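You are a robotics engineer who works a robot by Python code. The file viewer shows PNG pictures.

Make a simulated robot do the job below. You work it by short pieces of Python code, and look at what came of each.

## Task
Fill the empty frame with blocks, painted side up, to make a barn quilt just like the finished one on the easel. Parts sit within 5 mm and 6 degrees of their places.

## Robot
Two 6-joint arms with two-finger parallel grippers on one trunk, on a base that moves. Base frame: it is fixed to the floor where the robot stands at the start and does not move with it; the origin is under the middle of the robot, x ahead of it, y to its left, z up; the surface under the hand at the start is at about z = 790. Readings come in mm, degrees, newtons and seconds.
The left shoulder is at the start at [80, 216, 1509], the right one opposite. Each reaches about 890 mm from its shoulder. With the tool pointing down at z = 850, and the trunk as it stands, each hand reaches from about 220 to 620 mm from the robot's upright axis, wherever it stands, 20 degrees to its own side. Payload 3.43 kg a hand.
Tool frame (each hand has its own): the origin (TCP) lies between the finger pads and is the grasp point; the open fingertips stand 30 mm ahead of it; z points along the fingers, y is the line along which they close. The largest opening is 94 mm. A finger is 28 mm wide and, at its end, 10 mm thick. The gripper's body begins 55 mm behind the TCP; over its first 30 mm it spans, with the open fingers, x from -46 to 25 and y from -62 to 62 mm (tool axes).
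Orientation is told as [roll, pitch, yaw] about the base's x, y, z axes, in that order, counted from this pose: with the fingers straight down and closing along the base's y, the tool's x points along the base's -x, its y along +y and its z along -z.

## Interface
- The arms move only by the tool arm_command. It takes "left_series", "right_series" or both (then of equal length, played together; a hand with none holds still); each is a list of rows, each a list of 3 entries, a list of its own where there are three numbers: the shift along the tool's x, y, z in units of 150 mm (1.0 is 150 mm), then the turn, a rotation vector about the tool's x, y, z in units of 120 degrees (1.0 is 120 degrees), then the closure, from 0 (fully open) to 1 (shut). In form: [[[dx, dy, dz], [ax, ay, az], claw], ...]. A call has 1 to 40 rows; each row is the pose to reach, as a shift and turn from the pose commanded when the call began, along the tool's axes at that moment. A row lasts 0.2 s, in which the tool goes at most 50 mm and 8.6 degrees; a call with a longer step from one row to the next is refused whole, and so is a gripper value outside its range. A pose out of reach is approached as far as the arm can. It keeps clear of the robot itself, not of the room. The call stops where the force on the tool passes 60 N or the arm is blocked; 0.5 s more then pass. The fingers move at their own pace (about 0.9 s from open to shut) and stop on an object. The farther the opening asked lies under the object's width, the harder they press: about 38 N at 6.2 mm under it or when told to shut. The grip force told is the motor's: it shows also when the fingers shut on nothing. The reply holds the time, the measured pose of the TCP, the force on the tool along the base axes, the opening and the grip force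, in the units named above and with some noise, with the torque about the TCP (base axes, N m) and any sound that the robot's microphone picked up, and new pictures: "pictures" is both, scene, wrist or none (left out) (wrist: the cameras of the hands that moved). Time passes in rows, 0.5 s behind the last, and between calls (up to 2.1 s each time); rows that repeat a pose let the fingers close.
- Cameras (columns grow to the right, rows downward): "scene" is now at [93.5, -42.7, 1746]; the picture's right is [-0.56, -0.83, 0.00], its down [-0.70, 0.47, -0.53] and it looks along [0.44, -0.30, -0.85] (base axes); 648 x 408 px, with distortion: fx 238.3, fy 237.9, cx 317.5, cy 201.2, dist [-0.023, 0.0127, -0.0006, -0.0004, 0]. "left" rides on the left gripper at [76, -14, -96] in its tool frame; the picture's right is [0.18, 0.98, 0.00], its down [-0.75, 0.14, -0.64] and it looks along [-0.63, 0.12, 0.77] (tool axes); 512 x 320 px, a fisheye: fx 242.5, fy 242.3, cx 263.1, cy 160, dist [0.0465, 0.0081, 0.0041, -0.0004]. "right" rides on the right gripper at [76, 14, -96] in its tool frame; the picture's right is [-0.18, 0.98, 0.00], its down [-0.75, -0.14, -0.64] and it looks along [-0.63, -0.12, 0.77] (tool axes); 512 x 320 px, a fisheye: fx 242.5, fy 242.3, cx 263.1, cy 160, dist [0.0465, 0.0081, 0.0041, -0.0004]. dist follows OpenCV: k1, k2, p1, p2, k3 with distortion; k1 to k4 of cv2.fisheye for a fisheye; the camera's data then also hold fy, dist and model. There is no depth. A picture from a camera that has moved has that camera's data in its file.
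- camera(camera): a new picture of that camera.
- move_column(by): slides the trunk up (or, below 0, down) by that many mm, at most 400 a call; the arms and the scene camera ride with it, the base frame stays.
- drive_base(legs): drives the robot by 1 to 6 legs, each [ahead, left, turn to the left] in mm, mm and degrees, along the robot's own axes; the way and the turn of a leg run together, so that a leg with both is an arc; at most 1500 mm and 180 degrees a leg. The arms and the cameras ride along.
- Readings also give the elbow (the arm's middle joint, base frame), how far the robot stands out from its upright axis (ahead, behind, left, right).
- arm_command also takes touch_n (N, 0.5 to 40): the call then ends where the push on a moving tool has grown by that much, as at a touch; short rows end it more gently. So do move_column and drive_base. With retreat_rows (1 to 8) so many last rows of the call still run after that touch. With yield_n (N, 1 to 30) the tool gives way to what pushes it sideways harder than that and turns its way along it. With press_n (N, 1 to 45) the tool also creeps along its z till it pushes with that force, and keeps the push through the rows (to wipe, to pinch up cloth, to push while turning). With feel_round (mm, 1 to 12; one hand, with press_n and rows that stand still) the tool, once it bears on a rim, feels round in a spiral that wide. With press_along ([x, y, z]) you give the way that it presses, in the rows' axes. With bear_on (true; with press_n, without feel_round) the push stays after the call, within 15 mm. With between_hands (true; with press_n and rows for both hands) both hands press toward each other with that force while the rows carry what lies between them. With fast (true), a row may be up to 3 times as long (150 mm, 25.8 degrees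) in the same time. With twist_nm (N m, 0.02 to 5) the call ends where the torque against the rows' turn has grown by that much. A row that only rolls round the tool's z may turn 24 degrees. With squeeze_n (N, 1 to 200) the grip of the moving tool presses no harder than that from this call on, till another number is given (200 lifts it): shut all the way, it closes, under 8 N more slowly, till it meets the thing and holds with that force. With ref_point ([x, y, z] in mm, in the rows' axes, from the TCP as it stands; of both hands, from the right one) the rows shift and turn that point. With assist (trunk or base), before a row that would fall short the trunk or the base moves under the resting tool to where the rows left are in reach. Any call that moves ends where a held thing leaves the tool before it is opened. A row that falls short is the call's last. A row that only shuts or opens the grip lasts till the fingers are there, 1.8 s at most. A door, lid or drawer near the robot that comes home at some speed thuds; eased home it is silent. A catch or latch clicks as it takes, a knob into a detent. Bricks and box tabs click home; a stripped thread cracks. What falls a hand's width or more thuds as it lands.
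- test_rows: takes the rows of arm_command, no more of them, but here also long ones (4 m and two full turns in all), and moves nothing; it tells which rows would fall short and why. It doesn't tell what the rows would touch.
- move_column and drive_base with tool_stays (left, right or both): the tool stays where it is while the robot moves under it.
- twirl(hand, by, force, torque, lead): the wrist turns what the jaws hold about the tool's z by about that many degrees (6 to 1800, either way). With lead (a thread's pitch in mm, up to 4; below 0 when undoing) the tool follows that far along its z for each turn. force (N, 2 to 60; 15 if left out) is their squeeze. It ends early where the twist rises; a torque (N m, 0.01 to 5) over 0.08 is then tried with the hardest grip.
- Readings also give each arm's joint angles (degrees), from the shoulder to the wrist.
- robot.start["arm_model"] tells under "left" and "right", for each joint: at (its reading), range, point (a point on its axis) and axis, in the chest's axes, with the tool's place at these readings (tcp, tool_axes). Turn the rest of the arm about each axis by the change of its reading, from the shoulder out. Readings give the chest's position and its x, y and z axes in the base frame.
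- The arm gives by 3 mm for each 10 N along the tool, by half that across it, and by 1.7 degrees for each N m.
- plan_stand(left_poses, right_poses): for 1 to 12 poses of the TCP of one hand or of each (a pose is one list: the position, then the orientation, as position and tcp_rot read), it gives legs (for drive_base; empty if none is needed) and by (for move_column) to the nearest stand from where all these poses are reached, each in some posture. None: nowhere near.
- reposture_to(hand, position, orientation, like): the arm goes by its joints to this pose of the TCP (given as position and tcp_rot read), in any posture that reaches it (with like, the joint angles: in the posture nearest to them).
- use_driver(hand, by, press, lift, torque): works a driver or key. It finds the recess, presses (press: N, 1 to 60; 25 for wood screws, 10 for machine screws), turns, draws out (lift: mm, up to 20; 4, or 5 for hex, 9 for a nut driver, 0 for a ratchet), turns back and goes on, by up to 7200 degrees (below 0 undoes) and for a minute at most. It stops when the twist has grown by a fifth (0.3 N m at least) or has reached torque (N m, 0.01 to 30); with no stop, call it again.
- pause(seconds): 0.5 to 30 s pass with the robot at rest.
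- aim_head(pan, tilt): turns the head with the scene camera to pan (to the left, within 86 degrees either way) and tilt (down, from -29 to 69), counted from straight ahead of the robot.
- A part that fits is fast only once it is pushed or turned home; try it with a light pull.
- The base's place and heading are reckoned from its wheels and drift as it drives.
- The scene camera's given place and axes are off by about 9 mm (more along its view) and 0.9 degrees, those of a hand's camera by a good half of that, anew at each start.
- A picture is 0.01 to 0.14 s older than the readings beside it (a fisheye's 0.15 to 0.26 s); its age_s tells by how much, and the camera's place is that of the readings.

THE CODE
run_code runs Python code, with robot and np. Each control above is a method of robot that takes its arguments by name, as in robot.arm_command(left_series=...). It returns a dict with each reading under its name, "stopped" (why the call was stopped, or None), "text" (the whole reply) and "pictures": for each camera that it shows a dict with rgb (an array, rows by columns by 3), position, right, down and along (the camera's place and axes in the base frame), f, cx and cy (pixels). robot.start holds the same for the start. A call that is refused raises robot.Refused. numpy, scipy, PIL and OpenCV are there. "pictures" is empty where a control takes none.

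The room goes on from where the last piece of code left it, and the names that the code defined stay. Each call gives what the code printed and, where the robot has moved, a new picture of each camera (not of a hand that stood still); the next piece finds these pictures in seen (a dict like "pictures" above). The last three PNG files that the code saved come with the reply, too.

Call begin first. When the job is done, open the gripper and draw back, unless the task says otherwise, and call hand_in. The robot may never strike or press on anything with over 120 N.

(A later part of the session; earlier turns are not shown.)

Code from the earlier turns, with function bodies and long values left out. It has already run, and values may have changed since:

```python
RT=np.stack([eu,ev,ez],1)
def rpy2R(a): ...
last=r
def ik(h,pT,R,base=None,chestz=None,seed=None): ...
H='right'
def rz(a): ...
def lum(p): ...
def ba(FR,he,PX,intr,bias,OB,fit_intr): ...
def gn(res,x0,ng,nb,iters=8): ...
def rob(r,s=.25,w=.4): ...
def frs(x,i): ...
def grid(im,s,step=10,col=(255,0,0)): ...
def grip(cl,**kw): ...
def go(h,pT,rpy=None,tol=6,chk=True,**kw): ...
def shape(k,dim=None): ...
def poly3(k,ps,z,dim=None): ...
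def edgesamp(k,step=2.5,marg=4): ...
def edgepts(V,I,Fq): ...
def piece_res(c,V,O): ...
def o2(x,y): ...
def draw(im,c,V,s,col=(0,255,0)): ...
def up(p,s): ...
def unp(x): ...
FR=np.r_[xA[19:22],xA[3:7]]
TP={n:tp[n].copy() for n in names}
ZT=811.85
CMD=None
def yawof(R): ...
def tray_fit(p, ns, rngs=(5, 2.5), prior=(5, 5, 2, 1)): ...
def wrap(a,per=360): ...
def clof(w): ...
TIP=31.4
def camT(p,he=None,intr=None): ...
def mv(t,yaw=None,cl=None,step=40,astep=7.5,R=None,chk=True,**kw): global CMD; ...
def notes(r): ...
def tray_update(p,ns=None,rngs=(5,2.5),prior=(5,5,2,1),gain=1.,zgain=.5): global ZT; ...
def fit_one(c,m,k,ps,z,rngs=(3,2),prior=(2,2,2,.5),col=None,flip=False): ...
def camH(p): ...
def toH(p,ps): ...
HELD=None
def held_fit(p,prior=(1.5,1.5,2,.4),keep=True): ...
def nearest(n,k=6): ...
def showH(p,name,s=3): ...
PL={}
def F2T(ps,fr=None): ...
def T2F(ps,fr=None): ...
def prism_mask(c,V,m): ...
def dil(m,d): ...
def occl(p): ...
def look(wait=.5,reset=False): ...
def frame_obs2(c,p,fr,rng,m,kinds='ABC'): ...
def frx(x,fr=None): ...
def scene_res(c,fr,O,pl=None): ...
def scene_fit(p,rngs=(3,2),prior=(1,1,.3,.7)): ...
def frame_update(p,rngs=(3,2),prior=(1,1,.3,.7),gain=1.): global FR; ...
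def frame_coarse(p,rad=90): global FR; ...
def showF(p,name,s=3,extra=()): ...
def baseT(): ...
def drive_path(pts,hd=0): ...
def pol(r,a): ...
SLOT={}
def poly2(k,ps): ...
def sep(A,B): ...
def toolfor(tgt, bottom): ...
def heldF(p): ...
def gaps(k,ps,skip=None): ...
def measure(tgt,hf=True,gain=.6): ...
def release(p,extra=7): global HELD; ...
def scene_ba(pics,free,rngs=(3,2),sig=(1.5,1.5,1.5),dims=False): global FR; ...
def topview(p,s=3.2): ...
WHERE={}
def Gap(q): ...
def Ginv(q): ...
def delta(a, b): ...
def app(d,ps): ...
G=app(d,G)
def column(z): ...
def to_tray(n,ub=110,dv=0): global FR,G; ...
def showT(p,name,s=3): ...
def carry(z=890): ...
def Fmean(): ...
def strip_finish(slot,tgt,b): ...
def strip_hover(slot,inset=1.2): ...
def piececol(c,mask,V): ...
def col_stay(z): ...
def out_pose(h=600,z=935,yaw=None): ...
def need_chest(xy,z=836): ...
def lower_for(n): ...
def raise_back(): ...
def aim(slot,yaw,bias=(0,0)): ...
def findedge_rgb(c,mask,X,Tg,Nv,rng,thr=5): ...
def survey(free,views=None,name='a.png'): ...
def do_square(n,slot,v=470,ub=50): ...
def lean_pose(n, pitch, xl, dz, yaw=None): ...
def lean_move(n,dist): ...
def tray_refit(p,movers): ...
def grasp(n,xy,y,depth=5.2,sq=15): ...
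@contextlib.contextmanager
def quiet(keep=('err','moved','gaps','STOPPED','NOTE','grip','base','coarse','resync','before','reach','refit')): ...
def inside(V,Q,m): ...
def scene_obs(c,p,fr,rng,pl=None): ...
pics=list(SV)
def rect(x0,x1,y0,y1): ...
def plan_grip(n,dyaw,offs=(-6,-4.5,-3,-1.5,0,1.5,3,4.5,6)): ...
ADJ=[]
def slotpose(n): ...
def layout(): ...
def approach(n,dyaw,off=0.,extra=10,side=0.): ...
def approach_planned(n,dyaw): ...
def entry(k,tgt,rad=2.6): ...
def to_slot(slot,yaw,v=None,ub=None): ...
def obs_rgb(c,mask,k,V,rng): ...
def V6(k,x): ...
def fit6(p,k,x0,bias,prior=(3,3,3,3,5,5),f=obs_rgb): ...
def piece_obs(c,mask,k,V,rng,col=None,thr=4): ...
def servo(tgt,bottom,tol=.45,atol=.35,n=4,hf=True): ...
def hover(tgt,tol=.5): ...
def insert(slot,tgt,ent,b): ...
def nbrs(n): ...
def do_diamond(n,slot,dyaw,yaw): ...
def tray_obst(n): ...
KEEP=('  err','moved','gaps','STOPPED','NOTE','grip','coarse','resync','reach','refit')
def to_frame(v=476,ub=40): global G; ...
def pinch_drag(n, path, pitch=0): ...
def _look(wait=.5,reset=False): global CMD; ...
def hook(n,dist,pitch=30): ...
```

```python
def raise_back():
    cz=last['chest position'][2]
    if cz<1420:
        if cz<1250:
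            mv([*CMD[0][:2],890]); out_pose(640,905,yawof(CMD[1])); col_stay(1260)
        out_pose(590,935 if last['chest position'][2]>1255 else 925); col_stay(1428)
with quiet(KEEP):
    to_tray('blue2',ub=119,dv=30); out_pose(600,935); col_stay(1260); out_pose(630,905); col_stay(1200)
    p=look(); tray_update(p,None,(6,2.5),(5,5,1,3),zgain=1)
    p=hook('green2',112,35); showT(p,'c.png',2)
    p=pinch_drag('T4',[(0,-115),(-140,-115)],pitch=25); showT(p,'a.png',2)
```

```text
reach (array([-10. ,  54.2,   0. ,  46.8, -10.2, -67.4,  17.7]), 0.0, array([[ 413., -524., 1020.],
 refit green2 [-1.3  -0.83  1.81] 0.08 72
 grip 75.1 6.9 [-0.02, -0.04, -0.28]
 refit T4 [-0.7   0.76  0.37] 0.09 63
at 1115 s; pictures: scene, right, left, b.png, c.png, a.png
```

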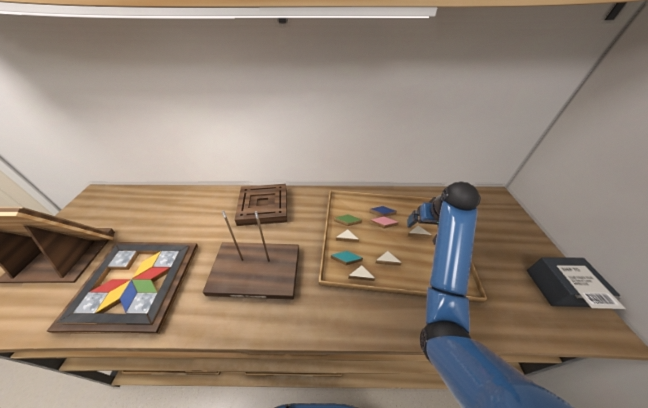

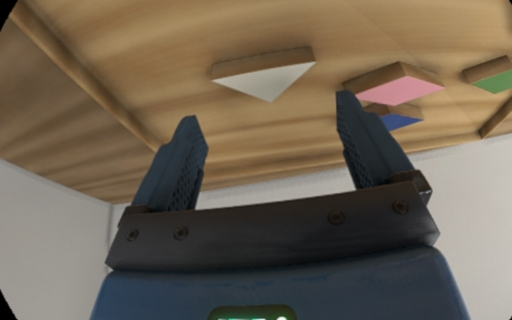

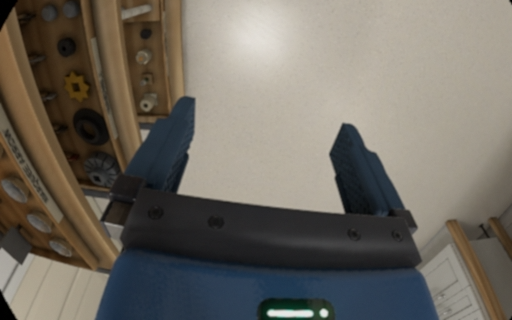

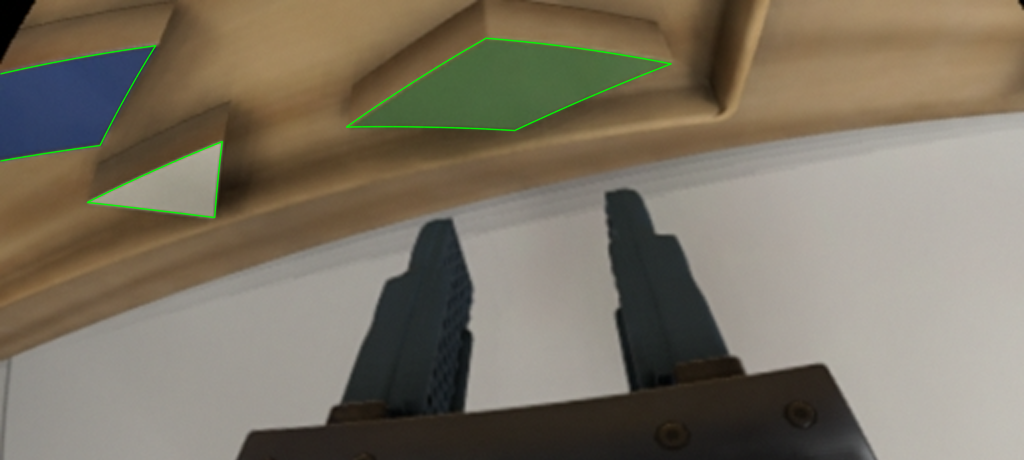

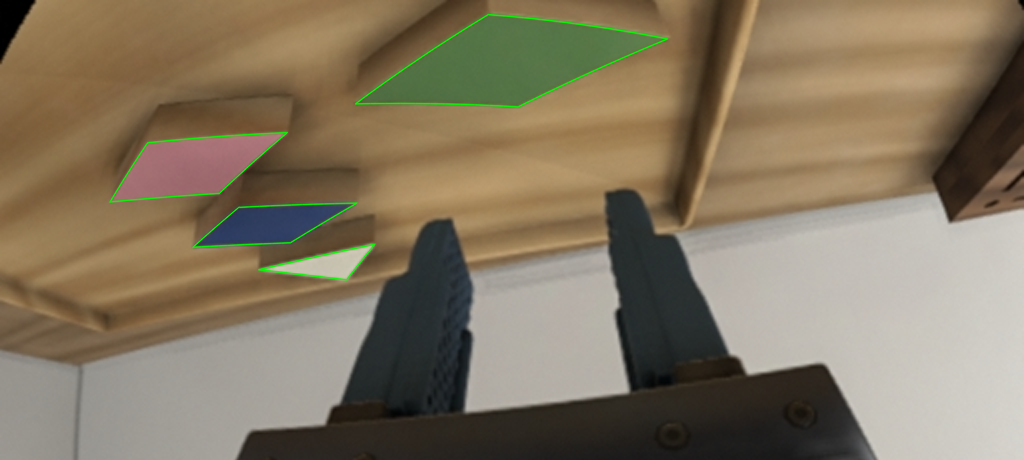

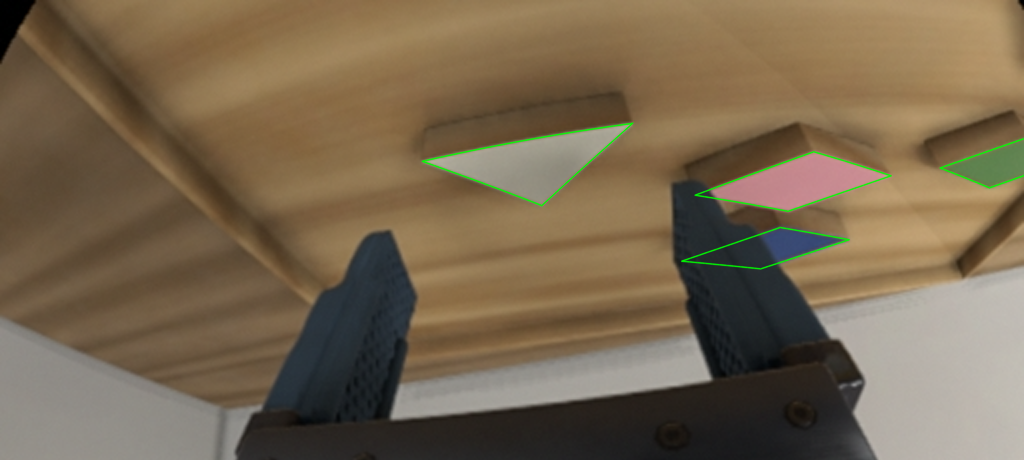

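```python
with quiet(KEEP):
    out_pose(630,895); p=look(); tray_refit(p,['T4','green2'])
    cz,h=need_chest(TP['blue2'][:2]); print(' reach',h,cz)
    col_stay(min(cz,1150)); p=look(); tray_update(p,None,(6,2.5),(5,5,1,3),zgain=1)
    SV=do_diamond('blue2','D0_blue',-22.5,0)
```

```text
tray shift [-0.52 -1.22  0.11 -0.27] med 0.12 140
 refit T4 [-0.47 -0.12 -0.13] 0.04 63
 refit green2 [ 0.33  0.51 -0.52] 0.15 72
 reach 662.193437764221 1131.0
 chest 1162.0 [ 701.1 -670.3  893.4]
 tray shift [-0.96  0.22 -0.08 -1.19] med 0.11 275
 grip plan {'off': 6, 'side': np.float64(-1.0), 'extra': np.float64(8.0), 'clear': np.float64(2.6), 'by': ('pink', 'rim_far')}
 tray shift [ 0.4   1.01 -0.09 -0.3 ] med 0.1 284
 own [ 0.04  0.19 -0.07] 0.08 72
 tray shift [ 0.54 -1.67 -0.08  0.88] med 0.12 221
 aim err [-1.44 -1.88]
 tray shift [-0.82  0.2   0.2   0.22] med 0.12 226
 aim err [-0.3   0.23]
 tray shift [ 0.55  0.65 -0.06  0.11] med 0.12 219
 before [-5.5   1.35 22.82] -26.11 0.09 72
 grip 37.2 12.3 [-0.13, -0.27, 0.18]
 held [-5.96 -0.32 22.73] z -26.11 med 0.05 47 open 37.2
 held [-5.87 -0.48 22.61] z -26.51 med 0.04 47 open 37.2
 layout min gap 0.77
 chest 1255.4 [ 711.1 -673.4  904.4]

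Traceback (most recent call last):
  File "code59", line 12, in to_slot
    raise_back(); p=to_frame(v=v or 490+.5*lay[1],ub=ub or float(np.clip(45+.3*lay[0],20,70)))
    ~~~~~~~~~~^^
  File "code71", line 7, in raise_back
    out_pose(590,935 if last['chest position'][2]>1255 else 925); col_stay(1428)
    ~~~~~~~~^^^^^^^^^^^^^^^^^^^^^^^^^^^^^^^^^^^^^^^^^^^^^^^^^^^^
  File "code47", line 9, in out_pose
    b=baseT(); xy=b[:2]+rz(b[2])[:2,:2]@[80+h,-216]; mv([*xy,z],b[2] if yaw is None else yaw,step=30)
                                                     ~~^^^^^^^^^^^^^^^^^^^^^^^^^^^^^^^^^^^^^^^^^^^^^^
  File "code30", line 23, in mv
    if e>1.0: raise RuntimeError(f'not reachable {t} {q} {e}')
              ^^^^^^^^^^^^^^^^^^^^^^^^^^^^^^^^^^^^^^^^^^^^^^^^
RuntimeError: not reachable [ 663.61951002 -658.75022297  935.        ] [   0.1   46.6    0.    69.     0.  -115.    -0.1] 4.5
at 1134 s; pictures: scene, right, left, b.png
```

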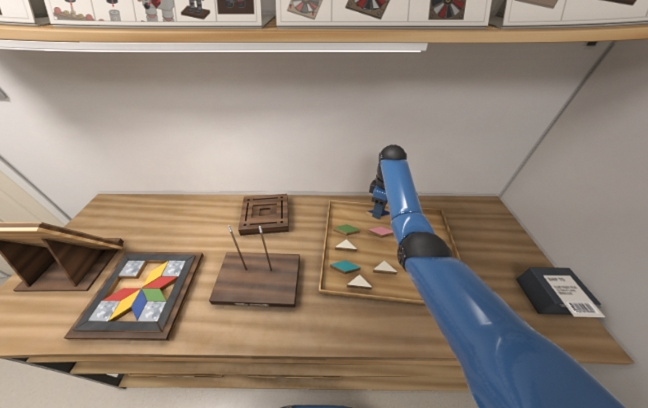

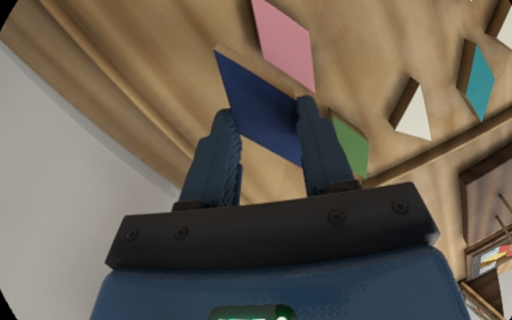

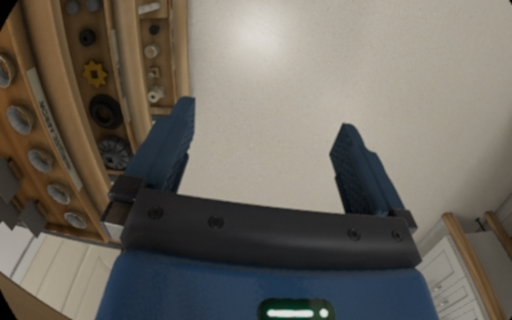

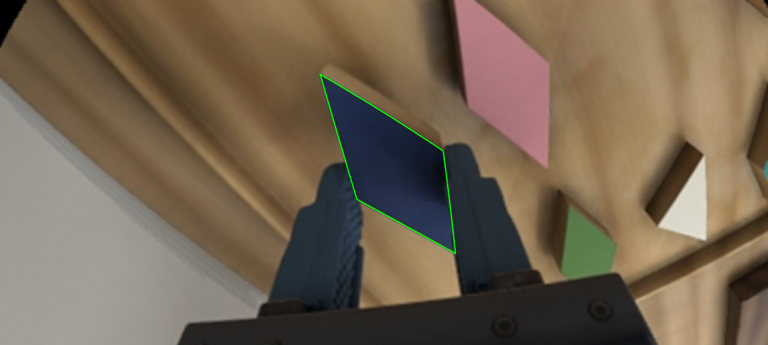

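```python
def raise_back():
    cz=last['chest position'][2]
    if cz<1420:
        if cz<1240:
            mv([*CMD[0][:2],890]); out_pose(640,905,yawof(CMD[1])); col_stay(1260)
        out_pose(590,922); col_stay(1428)
LAY=layout()
allp={WHERE[n]:slotpose(n) for n in PL}; allp.update(LAY)
for s in LAY: print(s,(LAY[s]-SLOT[s]).round(2),{b_ if a==s else a:round(float(sep(poly2(a[0],allp[a]),poly2(b_[0],allp[b_]))),2) for a,_,b_,_ in ADJ if s in (a,b_)})
with quiet(KEEP):
    tgt,ent,p,b=to_slot('D0_blue',0); showF(p,'c.png',2,extra=[('D',tgt)])
```

```text
layout min gap 0.77
T_far [0.1  0.79 0.17] {'S_far': 0.96, 'D0_blue': 1.26, 'D7_yellow': 1.08}
T_left [-0.44 -0.22  0.16] {'S_left': 1.21, 'D1_green': 1.34, 'D2_red': 1.5}
T_near [-0.27 -0.26  0.04] {'S_near': 0.77, 'D3_yellow': 0.96, 'D4_blue': 0.88}
T_right [-0.17  0.02  0.18] {'S_right': 1.11, 'D5_green': 1.29, 'D6_red': 1.22}
D0_blue [-0.53  0.01  0.26] {'T_far': 1.26, 'Q_fl': 1.34, 'D1_green': 1.19, 'D7_yellow': 1.65}
D1_green [-0.2  -0.02 -0.05] {'T_left': 1.34, 'Q_fl': 1.38, 'D0_blue': 1.19, 'D2_red': 1.5}
 coarse 0.94 -2.0 [  2.7 -17.7]
 entry offset [ 0.  -0.2] gaps min 1.45
  err [-1.37  1.14  0.17] bottom 48.6 {'Q1': (0.3), 'yellow2': (2.5), 'red1': (3.3), 'yellow1': (2.5), 'green1': (3.1), 'red2': (1.0), 'blue1': (1.8)} F [-0.04, 0.09, -0.12]
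  err [-0.33  0.24  0.13] bottom 20.3 {'S4': (3.3), 'Q1': (1.2), 'yellow2': (1.7), 'red1': (2.4), 'yellow1': (2.7), 'green1': (2.2), 'red2': (2.1), 'blue1': (1.9)} F [0.26, 0.26, 0.16]
  err [-0.37  0.21  0.13] bottom 20.5 {'S4': (3.4), 'Q1': (1.2), 'yellow2': (1.6), 'red1': (2.4), 'yellow1': (2.7), 'green1': (2.2), 'red2': (2.0), 'blue1': (1.9)} F [0.05, -0.08, -0.17]
  err [-0.4   0.23  0.13] bottom 20.5 {'S4': (3.4), 'Q1': (1.2), 'yellow2': (1.7), 'red1': (2.4), 'yellow1': (2.6), 'green1': (2.2), 'red2': (2.0), 'blue1': (1.9)} F [-0.41, 0.37, -0.36]
  err [-0.2   0.31  0.12] bottom 21.1 {'S4': (3.2), 'Q1': (1.1), 'yellow2': (1.7), 'red1': (2.5), 'yellow1': (2.8), 'green1': (2.3), 'red2': (2.2), 'blue1': (1.9)} F [0.0, -0.24, -0.43]
at 1156 s; pictures: scene, right, left, c.png
```

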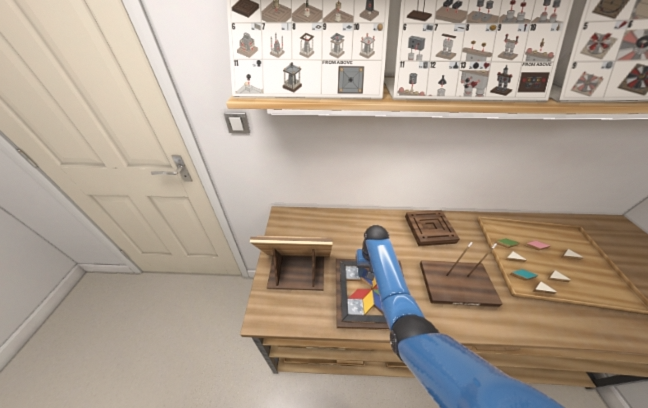

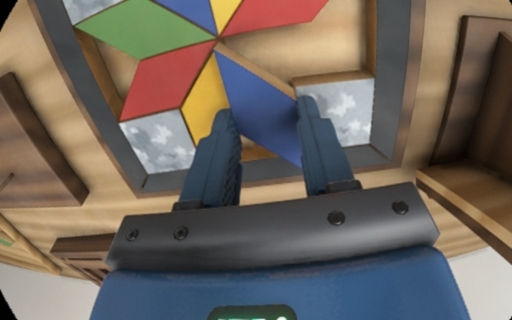

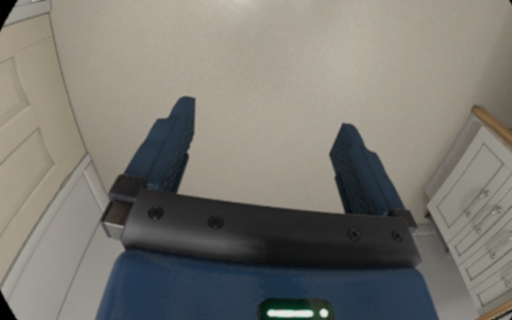

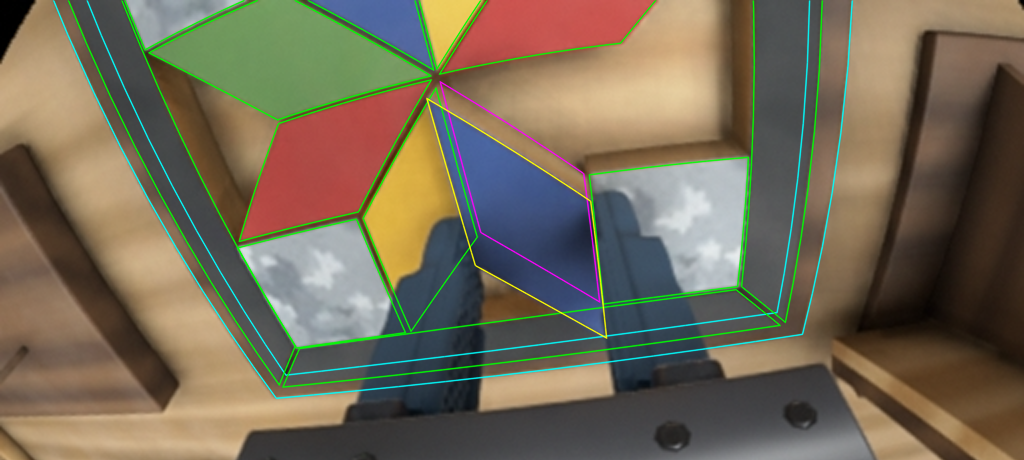

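```python
with quiet(KEEP):
    n=insert('D0_blue',tgt,ent,b); SV=survey(nbrs(n)+[n],name='b.png')
with quiet(KEEP):
    to_tray('green2',ub=118); lower_for('green2')
    p,(xy,y)=approach_planned('green2',-22.5); p=grasp('green2',xy,y)
    tgt,ent,p,b=to_slot('D1_green',45); showF(p,'c.png',3,extra=[('D',tgt)])
```

```text
err [-0.43  1.02  0.1 ] bottom 13.8 {'S4': (3.4), 'Q1': (0.4), 'yellow2': (2.5), 'red1': (3.2), 'yellow1': (3.1), 'green1': (3.0), 'red2': (1.9), 'blue1': (1.8)} F [0.09, 0.07, -0.23]
resync?  [-2.2  2.5 -2.5] [-2.2  2.5 -2.4] [-0.8  0.9 -0.8]
  err [-0.38  0.18  0.1 ] bottom 6.8 {'S4': (3.3), 'Q1': (1.1), 'yellow2': (1.8), 'red1': (2.6), 'yellow1': (2.7), 'green1': (2.4), 'red2': (2.0), 'blue1': (1.8)} F [0.18, -0.07, -0.08]
 Q1      Q_fl       moved [-0.28  0.41  0.44] off slot [-0.54  0.53  0.24] sd [0.17 0.19 0.43] pts 120
 yellow2 D7_yellow  moved [-0.28  0.35  0.07] off slot [0.95 0.21 0.41] sd [0.24 0.19 0.25] pts 108
 blue2   D0_blue    moved [-0.16  0.16 -0.05] off slot [-1.07  0.36  0.31] sd [1.06 1.07 0.29] pts 72
   gaps {'S4': 3.5, 'Q1': 1.6, 'yellow2': 1.6, 'red1': 2.8, 'yellow1': 2.7, 'green1': 2.6, 'red2': 1.8, 'blue1': 1.5}
 reach 624 1272.4294004428082
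 grip plan {'off': 0, 'side': (0.0), 'extra': (10.0), 'clear': (5.0), 'by': ('T2', 'rim_left')}
 grip 37.5 12.9 [-0.45, -0.17, 0.68]
 coarse 0.95 -1.0 [ -2.8 -24.4]
 entry offset [0.  0.4] gaps min 1.27
  err [-0.64 -1.9  -0.29] bottom 49.8 {'S1': (3.6), 'Q1': (1.7), 'yellow2': (3.4), 'red1': (2.4), 'yellow1': (2.2), 'green1': (1.4), 'red2': (0.5), 'blue1': (2.1), 'blue2': (0.3)} F [-0.06, -0.05, 0.02]
  err [-1.22 -1.6   0.15] bottom 21.3 {'S1': (3.2), 'Q1': (2.6), 'yellow2': (3.6), 'red1': (2.6), 'yellow1': (1.9), 'green1': (1.6), 'red2': (0.1), 'blue1': (1.9), 'blue2': (1.0)} F [-0.05, 0.11, -0.21]
  err [-0.03  0.18  0.09] bottom 20.7 {'S1': (1.4), 'Q1': (1.4), 'red1': (3.5), 'yellow1': (3.7), 'green1': (2.1), 'red2': (1.3), 'blue1': (3.2), 'blue2': (1.4)} F [-0.13, 0.24, -0.45]
at 1215 s; pictures: scene, right, left, b.png, c.png
```

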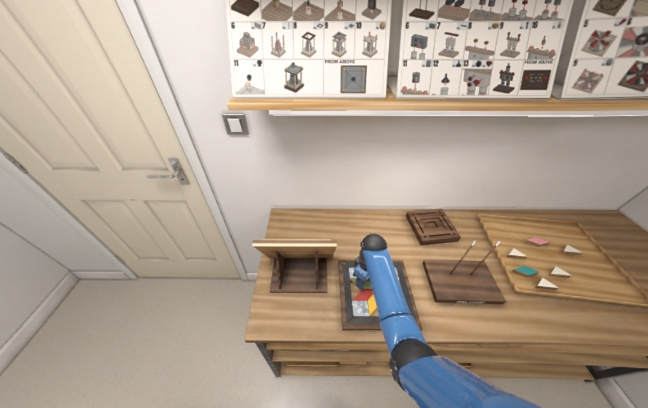

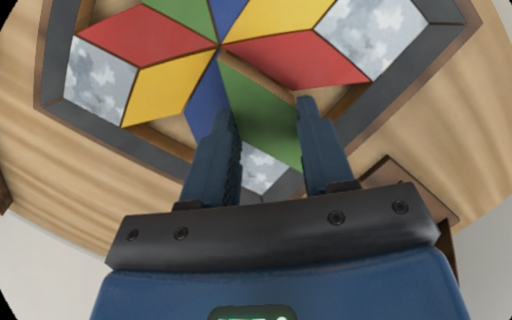

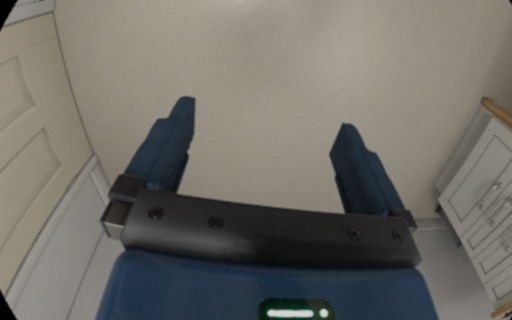

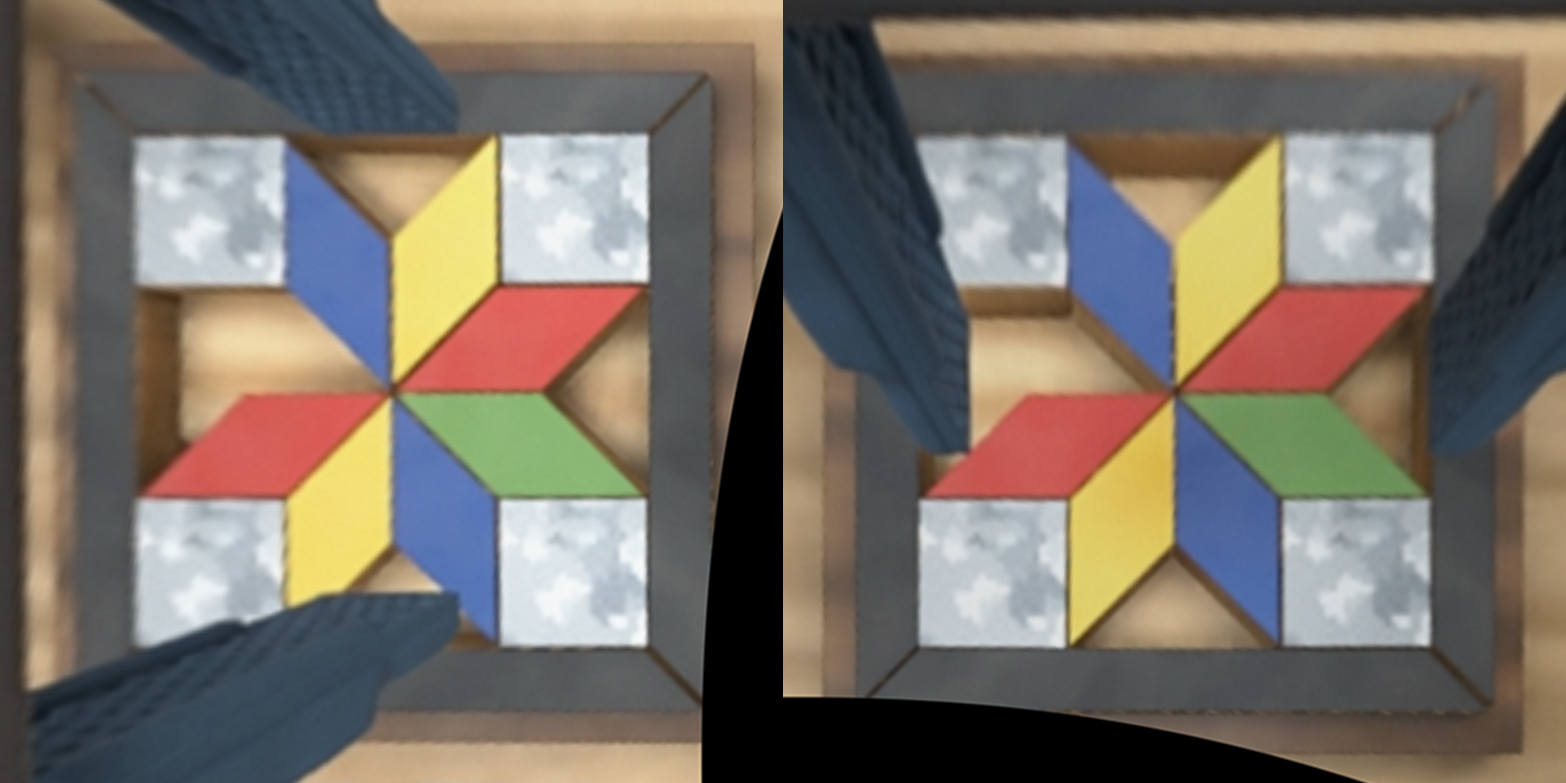

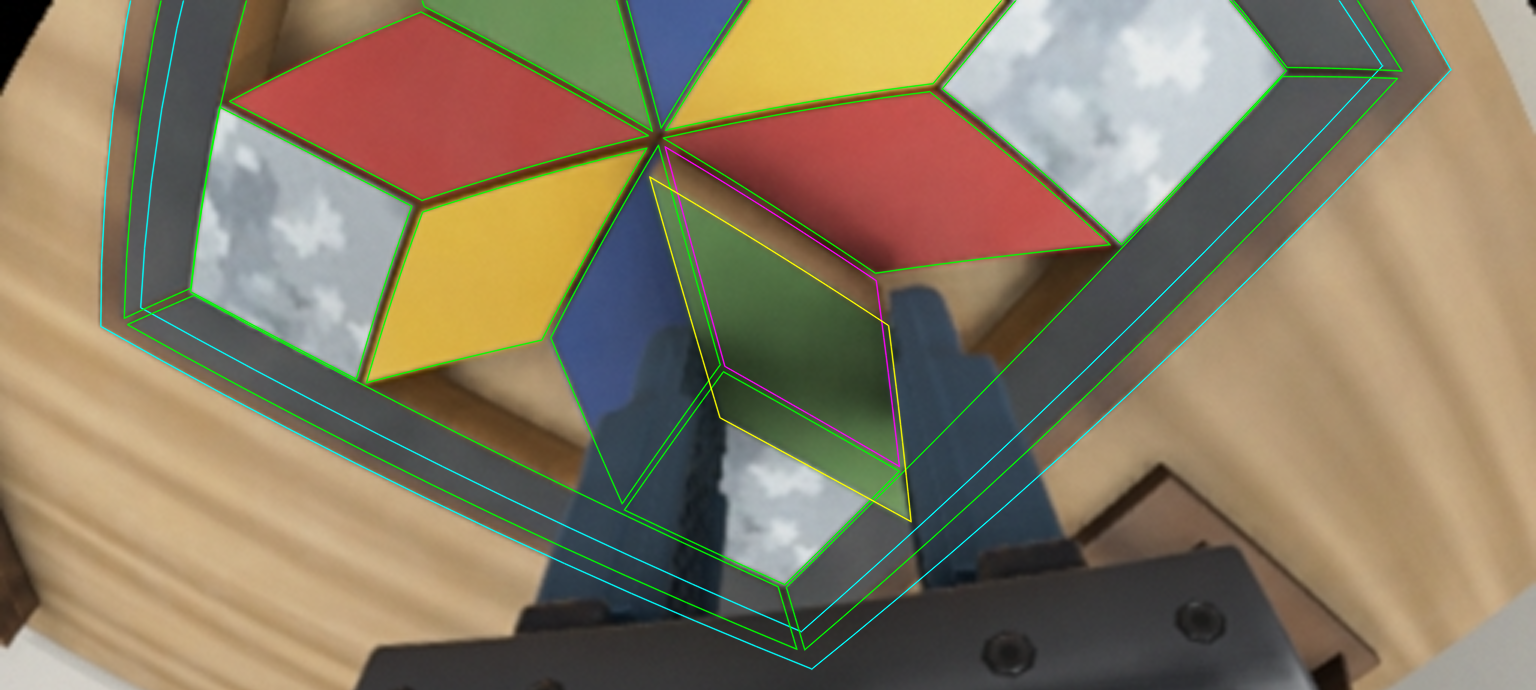

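```python
with quiet(KEEP):
    n=insert('D1_green',tgt+[0,-.4,0],ent,b)
    SV=survey(nbrs(n)+[n],name='a.png')
pics=list(SV)
with quiet(KEEP):
    for (du,dv,z,y) in [(-50,0,885,0),(25,0,885,0),(0,-50,885,90),(0,25,885,90)]:
        mv([*F2T([du,dv,0])[:2],z],y+FR[2],cl=0,step=35); p=look(); frame_update(p,(4,2),(2,2,.5,1)); pics.append(p)
    mv([*F2T([-50,0,0])[:2],930],FR[2],step=35)
    scene_ba(pics,list(PL),sig=(.5,.5,.5))
def holes():
    LAY=layout(); allp={WHERE[n]:slotpose(n) for n in PL}; allp.update(LAY)
    for s in LAY: print(s,(LAY[s]-SLOT[s]).round(2),{b_ if a==s else a:round(float(sep(poly2(a[0],allp[a]),poly2(b_[0],allp[b_]))),2) for a,_,b_,_ in ADJ if s in (a,b_)})
holes(); showF(pics[2],'b.png')
```

```text
STOPPED stopped in row 5 (right hand): the force on the tool changed by as much as was asked; the commanded pose now lies on the row's line, as far along as the tool got
 frame [666.14  95.74 -18.74 798.56] shift [-1.06 -1.3  -0.01 -1.03] sd [0.06 0.05 0.03 0.08] med 0.19 382
  err [1.24 0.31 0.11] bottom 15.7 {'S1': np.float64(1.3), 'Q1': np.float64(0.1), 'yellow2': np.float64(3.7), 'green1': np.float64(2.8), 'red2': np.float64(2.6), 'blue2': np.float64(0.6)} F [-0.14, 0.23, -0.18]
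 held [-0.18 -0.72 21.95] z -27.61 med 0.08 49 open 37.5

Traceback (most recent call last):
  File "code75", line 3, in <module>
    n=insert('D1_green',tgt+[0,-.4,0],ent,b)
  File "code62", line 17, in insert
    if r['stopped'] or np.abs(ps-HELD['ps']).max()>1.0 or med>.45: showF(p,'a.png'); raise RuntimeError('met something')
                                                                                     ^^^^^^^^^^^^^^^^^^^^^^^^^^^^^^^^^^^
RuntimeError: met something
at 1218 s; pictures: scene, right, a.png
```

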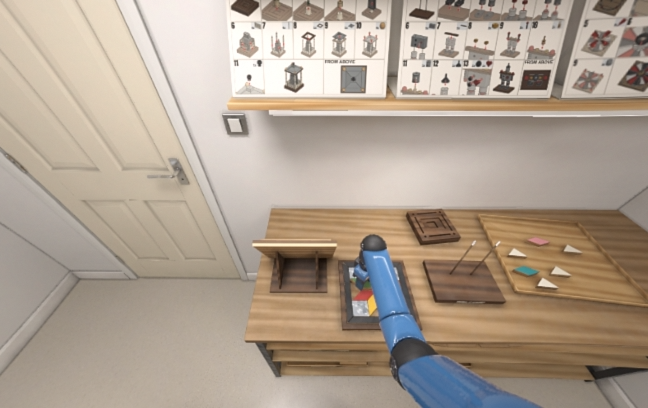

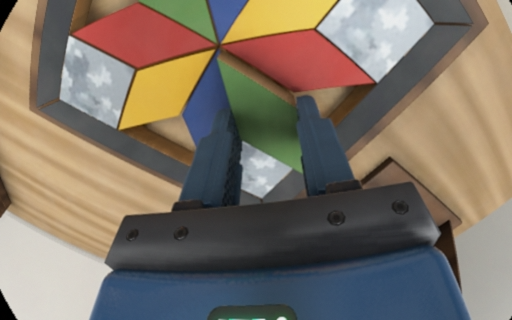

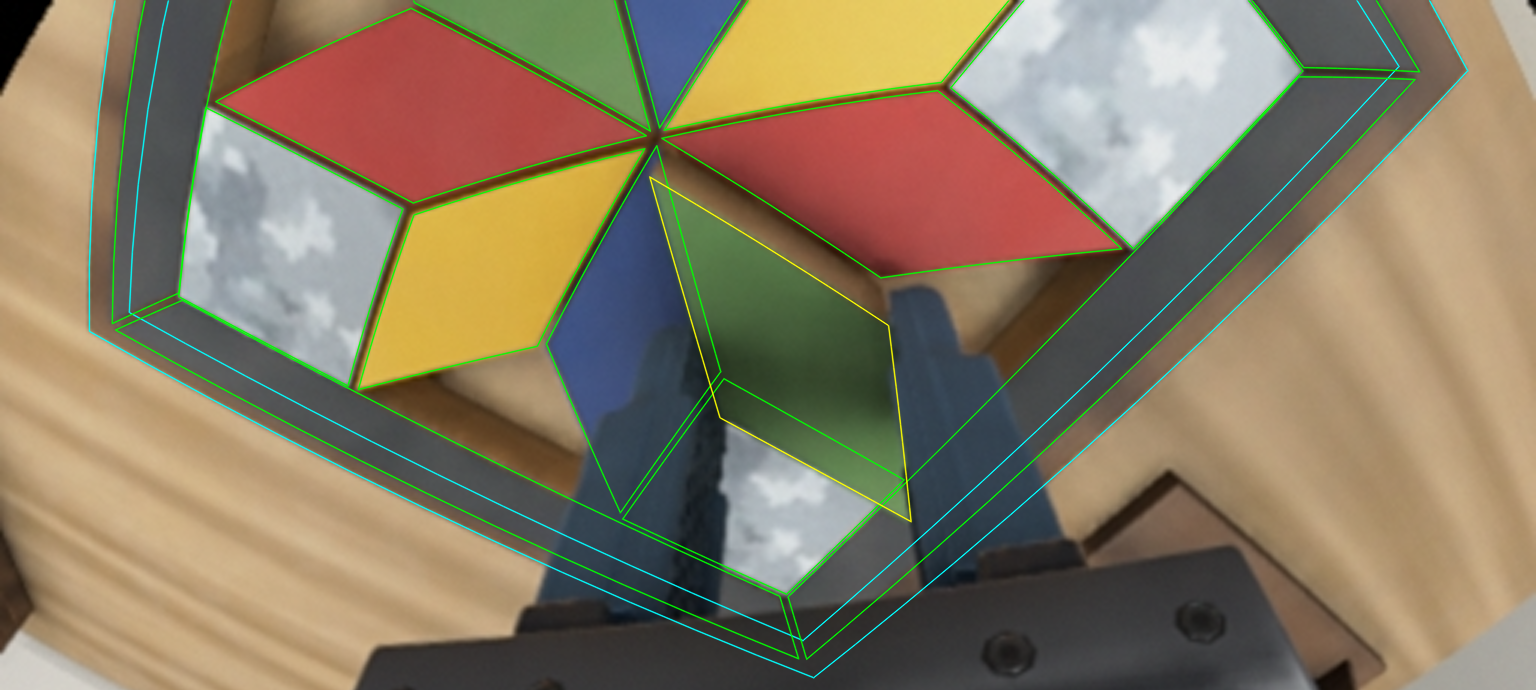

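```python
def enter(ent,tries=4):
    for i in range(tries):
        p,e,b=servo(ent,19.5,.45,.45,n=7,hf=False)
        r=mv(CMD[0]+[0,0,13.5-b],step=1.5,touch_n=2); p,e,b=measure(ent,False)
        ps,z,med,cnt=held_fit(p,keep=False,prior=(1,1,1,.05))
        if np.abs(ps-HELD['ps']).max()>1.1 or med>.45: showF(p,'a.png'); raise RuntimeError('piece shifted in the grip')
        if not r['stopped']: return p,e,b
        mv(CMD[0]+[0,0,19.5-b])
    showF(p,'a.png'); raise RuntimeError('cannot enter')
def insert(slot,tgt,ent,b):
    dep=TIP+HELD['z']; fin=dep+1.7
    p,e,b=enter(ent)
    r=mv(CMD[0]+[0,0,fin-b],step=1.5,touch_n=2.5)
    if r['stopped']: mv(CMD[0]+[0,0,1.])
    p,e,b=servo(tgt,fin,.42 if slot[0]!='T' else .8,.35 if slot[0]!='T' else .8,n=7,hf=False)
    if b>fin+2.5: showF(p,'a.png'); raise RuntimeError('stuck high')
    if Fmean()[2]>1.0: mv(CMD[0]+[0,0,.7]); p,e,b=measure(tgt,False)
    WHERE[HELD['n']]=slot; n=release(p); mv(CMD[0]+[0,0,20]); return n
print(HELD)
with quiet(KEEP+('held',)):
    mv(CMD[0]+[0,0,3.5]); n=insert('D1_green',tgt+[0,-.4,0],ent+[-.3,0,0],b)
    SV=survey(nbrs(n)+[n],name='a.png')
pics=list(SV)
with quiet(KEEP):
    for (du,dv,z,y) in [(-50,0,885,0),(25,0,885,0),(0,-50,885,90),(0,25,885,90)]:
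        mv([*F2T([du,dv,0])[:2],z],y+FR[2],cl=0,step=35); p=look(); frame_update(p,(4,2),(2,2,.5,1)); pics.append(p)
    mv([*F2T([-50,0,0])[:2],930],FR[2],step=35)
    scene_ba(pics,list(PL),sig=(.5,.5,.5))
def holes():
    LAY=layout(); allp={WHERE[n]:slotpose(n) for n in PL}; allp.update(LAY)
    for s in LAY: print(s,(LAY[s]-SLOT[s]).round(2),{b_ if a==s else a:round(float(sep(poly2(a[0],allp[a]),poly2(b_[0],allp[b_]))),2) for a,_,b_,_ in ADJ if s in (a,b_)})
holes(); showF(pics[2],'b.png')
```

```text
{'n': 'green2', 'ps': array([-0.14251549, -0.64456272, 22.46715087]), 'z': np.float64(-27.608567673491986), 'from': array([ 705.73093113, -570.04134649,   66.61102022])}
  err [1.13 0.52 0.16] bottom 19.1 {'S1': (1.1), 'Q1': (0.6), 'yellow2': (3.9), 'green1': (2.4), 'red2': (2.1), 'blue2': (1.1)} F [-0.24, -0.4, -0.28]
  err [1.05 0.55 0.17] bottom 19.1 {'S1': (1.0), 'Q1': (0.6), 'green1': (2.4), 'red2': (2.1), 'blue1': (3.9), 'blue2': (1.1)} F [0.19, -0.08, -0.26]
  err [-0.23 -0.41  0.18] bottom 19.2 {'S1': (2.0), 'Q1': (1.9), 'red1': (3.0), 'yellow1': (3.0), 'green1': (2.0), 'red2': (0.8), 'blue1': (2.6), 'blue2': (1.4)} F [0.02, 0.18, 0.02]
  err [ 0.04  0.31 -0.34] bottom 19.3 {'S1': (1.5), 'Q1': (1.3), 'red1': (3.7), 'yellow1': (3.5), 'green1': (2.7), 'red2': (0.9), 'blue1': (3.5), 'blue2': (1.6)} F [-0.14, -0.15, -0.36]
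STOPPED stopped in row 4 (right hand): the force on the tool changed by as much as was asked; the commanded pose now lies on the row's line, as far along as the tool got
  err [-0.51  0.68 -0.4 ] bottom 15.1 {'S1': (1.1), 'Q1': (1.8), 'yellow1': (3.4), 'green1': (3.4), 'red2': (0.3), 'blue1': (3.9), 'blue2': (2.3)} F [0.03, 0.2, -0.09]
 held [-0.24 -0.76 21.85] z -27.61 med 0.08 49 open 37.5
  err [-0.1   0.17 -0.36] bottom 19.7 {'S1': (1.6), 'Q1': (1.4), 'red1': (3.7), 'yellow1': (3.3), 'green1': (2.7), 'red2': (0.7), 'blue1': (3.4), 'blue2': (1.6)} F [-0.23, -0.05, -0.13]
  err [-0.31  0.44 -0.36] bottom 13.9 {'S1': (1.3), 'Q1': (1.6), 'yellow1': (3.4), 'green1': (3.1), 'red2': (0.5), 'blue1': (3.6), 'blue2': (2.0)} F [0.1, 0.0, -0.18]
 held [-0.24 -0.76 21.81] z -27.61 med 0.08 49 open 37.5
  err [-0.25  1.28 -0.42] bottom 5.7 {'S1': (1.3), 'Q1': (1.2), 'red1': (3.9), 'yellow1': (3.6), 'green1': (2.9), 'red2': (0.8), 'blue1': (3.7), 'blue2': (1.7)} F [0.03, -0.22, -0.42]
  err [-0.14  0.26  0.11] bottom 5.3 {'S1': (2.2), 'Q1': (1.5), 'yellow2': (3.6), 'red1': (2.9), 'yellow1': (3.2), 'green1': (1.6), 'red2': (1.2), 'blue1': (2.9), 'blue2': (1.0)} F [-0.12, 0.12, -0.51]
 Q1      Q_fl       moved [ 0.43  0.24 -0.04] off slot [-0.11  0.76  0.2 ] sd [0.18 0.18 0.44] pts 120
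 red2    D2_red     moved [-0.2  -0.2  -0.46] off slot [-0.42 -1.04 -0.5 ] sd [1.07 1.09 0.63] pts 32
 blue2   D0_blue    moved [-0.08  0.08 -0.22] off slot [-1.15  0.44  0.09] sd [1.08 1.08 0.68] pts 36
 green2  D1_green   moved [-0.41  0.41  0.27] off slot [-0.92  0.67  0.4 ] sd [1.07 1.09 0.76] pts 25
   gaps {'S1': 1.7, 'Q1': 2.4, 'red1': 3.0, 'yellow1': 3.3, 'green1': 2.0, 'red2': 0.9, 'blue1': 2.8, 'blue2': 1.2}
 S2      S_right    moved [ 0.   -0.14 -0.06] off slot [0.11 0.   0.13] sd [0.5  0.13 0.31] pts 57
 S1      S_left     moved [-0.   -0.16 -0.43] off slot [ 0.49 -0.31 -0.14] sd [0.5  0.16 0.33] pts 60
 S3      S_near     moved [0.01 0.   0.19] off slot [0.14 0.57 0.11] sd [0.12 0.5  0.27] pts 57
 S4      S_far      moved [-0.03  0.   -0.21] off slot [-0.1  -0.05 -0.18] sd [0.15 0.5  0.32] pts 59
 Q2      Q_fr       moved [-0.12  0.14  0.12] off slot [ 0.6  -0.93  0.39] sd [0.09 0.1  0.18] pts 306
 Q1      Q_fl       moved [-0.14 -0.21  0.01] off slot [-0.25  0.55  0.21] sd [0.12 0.12 0.23] pts 240
 Q3      Q_nr       moved [ 0.09 -0.06  0.04] off slot [-0.06 -0.35  0.36] sd [0.09 0.1  0.16] pts 302
 Q4      Q_nl       moved [-0.04 -0.13 -0.07] off slot [-0.61  0.3  -0.26] sd [0.12 0.1  0.19] pts 235
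 yellow2 D7_yellow  moved [-0.13 -0.07 -0.02] off slot [0.82 0.14 0.4 ] sd [0.12 0.11 0.13] pts 292
 red1    D6_red     moved [-0.01 -0.01  0.01] off slot [-0.37 -0.03  0.31] sd [0.37 0.36 0.28] pts 84
 yellow1 D3_yellow  moved [ 0.07 -0.08  0.03] off slot [-0.79 -0.3   0.03] sd [0.12 0.1  0.12] pts 271
 green1  D5_green   moved [ 0.06 -0.06 -0.11] off slot [-0.1  -0.05  0.11] sd [0.37 0.37 0.27] pts 72
 red2    D2_red     moved [0.03 0.03 0.14] off slot [-0.39 -1.   -0.36] sd [0.37 0.37 0.31] pts 66
 blue1   D4_blue    moved [-0.02  0.01  0.05] off slot [-0.69 -0.03  0.42] sd [0.37 0.37 0.29] pts 62
 blue2   D0_blue    moved [ 0.02 -0.02  0.23] off slot [-1.13  0.42  0.32] sd [0.37 0.37 0.31] pts 84
 green2  D1_green   moved [ 0.05 -0.05  0.05] off slot [-0.88  0.62  0.45] sd [0.37 0.37 0.34] pts 58
   gaps {'S1': 1.3, 'Q1': 2.2, 'yellow2': 3.8, 'red1': 3.1, 'yellow1': 3.3, 'green1': 2.1, 'red2': 0.9, 'blue1': 2.9, 'blue2': 1.3}
 layout min gap 0.8
T_far [-0.13  1.14  0.12] {'S_far': 1.07, 'D0_blue': 1.55, 'D7_yellow': 1.17}
T_left [-1.31 -0.03  0.03] {'S_left': 0.85, 'D1_green': 0.87, 'D2_red': 1.09}
T_near [-0.27 -0.24  0.15] {'S_near': 0.8, 'D3_yellow': 0.92, 'D4_blue': 0.89}
T_right [-0.14 -0.08  0.14] {'S_right': 1.16, 'D5_green': 1.33, 'D6_red': 1.23}
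at 1250 s; pictures: scene, right, a.png, b.png
```

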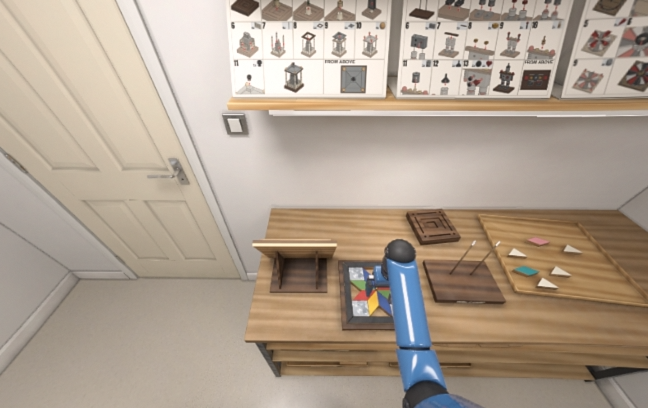

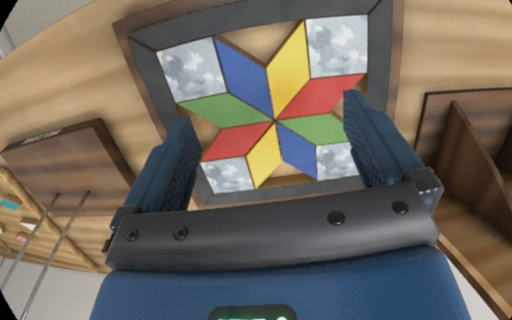

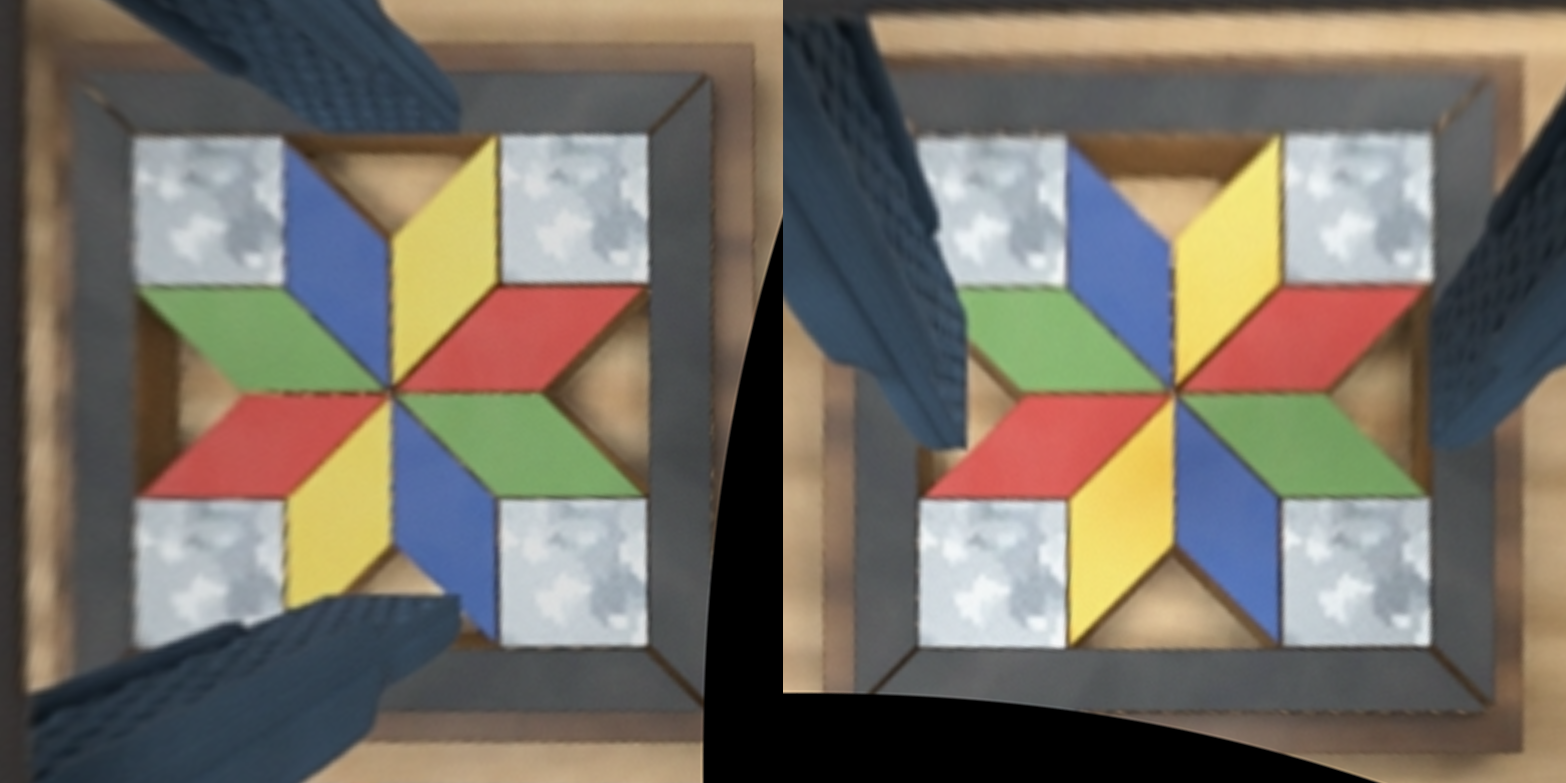

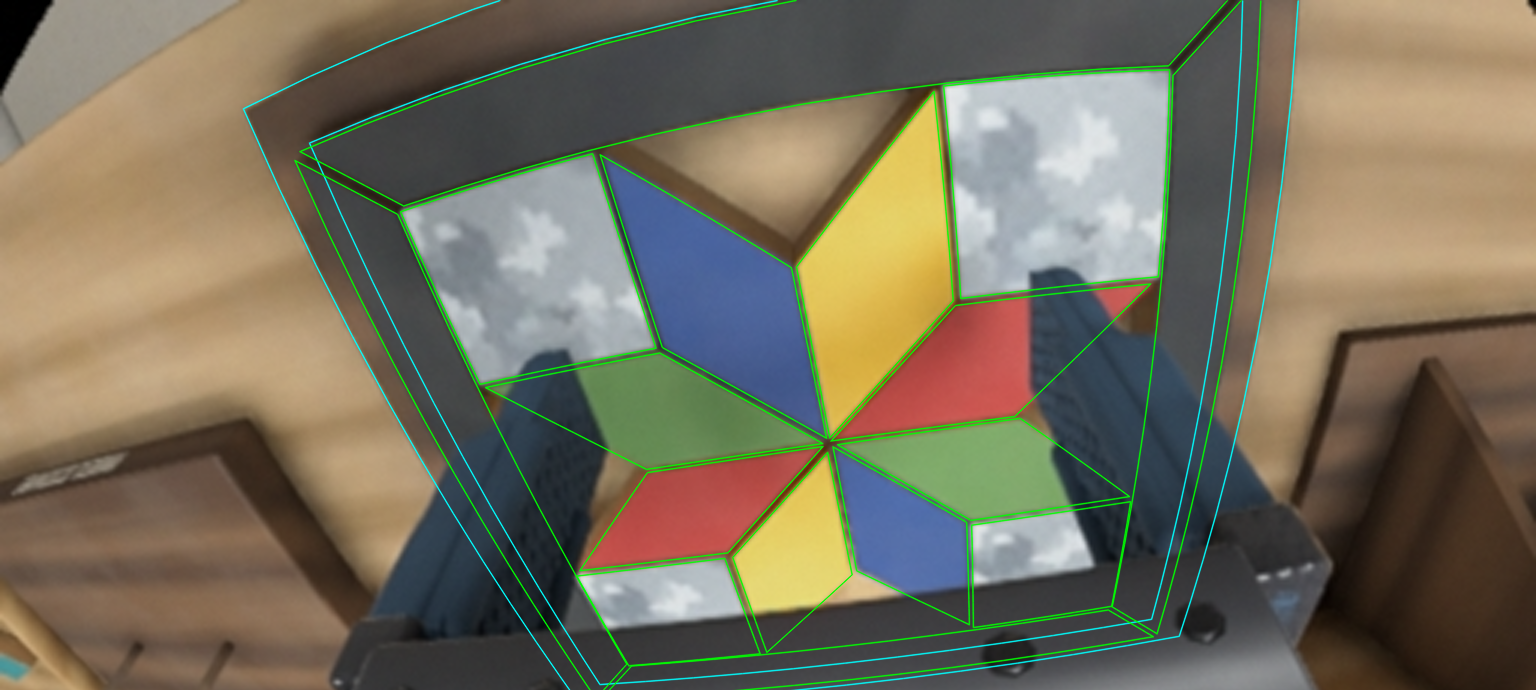

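```python
with quiet(KEEP+('held','before')):
    to_tray('T3',ub=100); lower_for('T3')
    p,(xy,y)=approach_planned('T3',180); p=grasp('T3',xy,y,5.6,15); showH(p,'b.png',2)
print(fit6(p,'T',np.r_[HELD['ps'],HELD['z'],0,0],.25,(3,3,3,.5,5,5)))
with quiet(KEEP+('held',)):
    tgt,ent,p,b=to_slot('T_near',90); showF(p,'c.png',3,extra=[('T',tgt)])
print(fit6(p,'T',np.r_[HELD['ps'],HELD['z'],0,0],.25,(3,3,3,.5,5,5)))
```

```text
reach 486 1428
 grip plan {'off': 0, 'side': (0.0), 'extra': (10.0), 'clear': (5.0), 'by': ('T1', 'teal')}
 before [  0.37   0.48 179.8 ] -25.41 0.05 63
 grip 37.0 13.7 [-0.52, -0.26, 0.76]
 held [  0.26  -0.2  179.99] z -25.42 med 0.11 41 open 37.0
 held [  0.45  -0.27 179.9 ] z -25.82 med 0.05 41 open 37.0
(array([  0.68949426,  -0.50336412, 179.46984055, -26.40044773,  -0.7213352 ,   0.40128717]), array([0.2250045 , 0.11794916, 0.30621115, 0.45969769, 1.29896694, 0.65425401]), [(0, 0.12, 0.62, 10), (1, 0.03, 0.13, 18), (2, 0.04, 0.19, 17)])
 coarse 0.95 -2.0 [ -2.7 -21.4]
 held [  0.31  -0.44 179.82] z -25.82 med 0.05 41 open 37.0
 entry offset [0. 0.] gaps min 0.8
  err [-0.91  0.45 -0.07] bottom 48.9 {'S3': (-0.1), 'Q3': (3.0), 'Q4': (2.5), 'yellow1': (1.3), 'blue1': (1.8)} F [0.21, -0.01, -0.25]
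  err [-0.2   0.74 -0.14] bottom 20.6 {'S3': (0.6), 'Q3': (3.3), 'Q4': (2.2), 'yellow1': (0.5), 'blue1': (1.5)} F [0.28, 0.17, -0.32]
  err [-0.24 -0.27 -0.13] bottom 20.6 {'S3': (0.5), 'Q3': (2.3), 'Q4': (3.2), 'yellow1': (1.3), 'blue1': (0.8)} F [0.02, 0.02, -0.17]
 held [  0.27  -0.34 179.81] z -25.82 med 0.04 40 open 37.0
(array([  0.27890231,  -0.54671622, 178.82255885, -26.34288441,  -3.85800069,   0.04047831]), array([0.22193777, 0.1102459 , 0.29747805, 0.42867406, 1.37835763, 0.68999097]), [(0, 0.18, 0.32, 10), (1, 0.03, 0.12, 17), (2, 0.05, 0.26, 17)])
at 1287 s; pictures: scene, right, left, b.png, c.png
```

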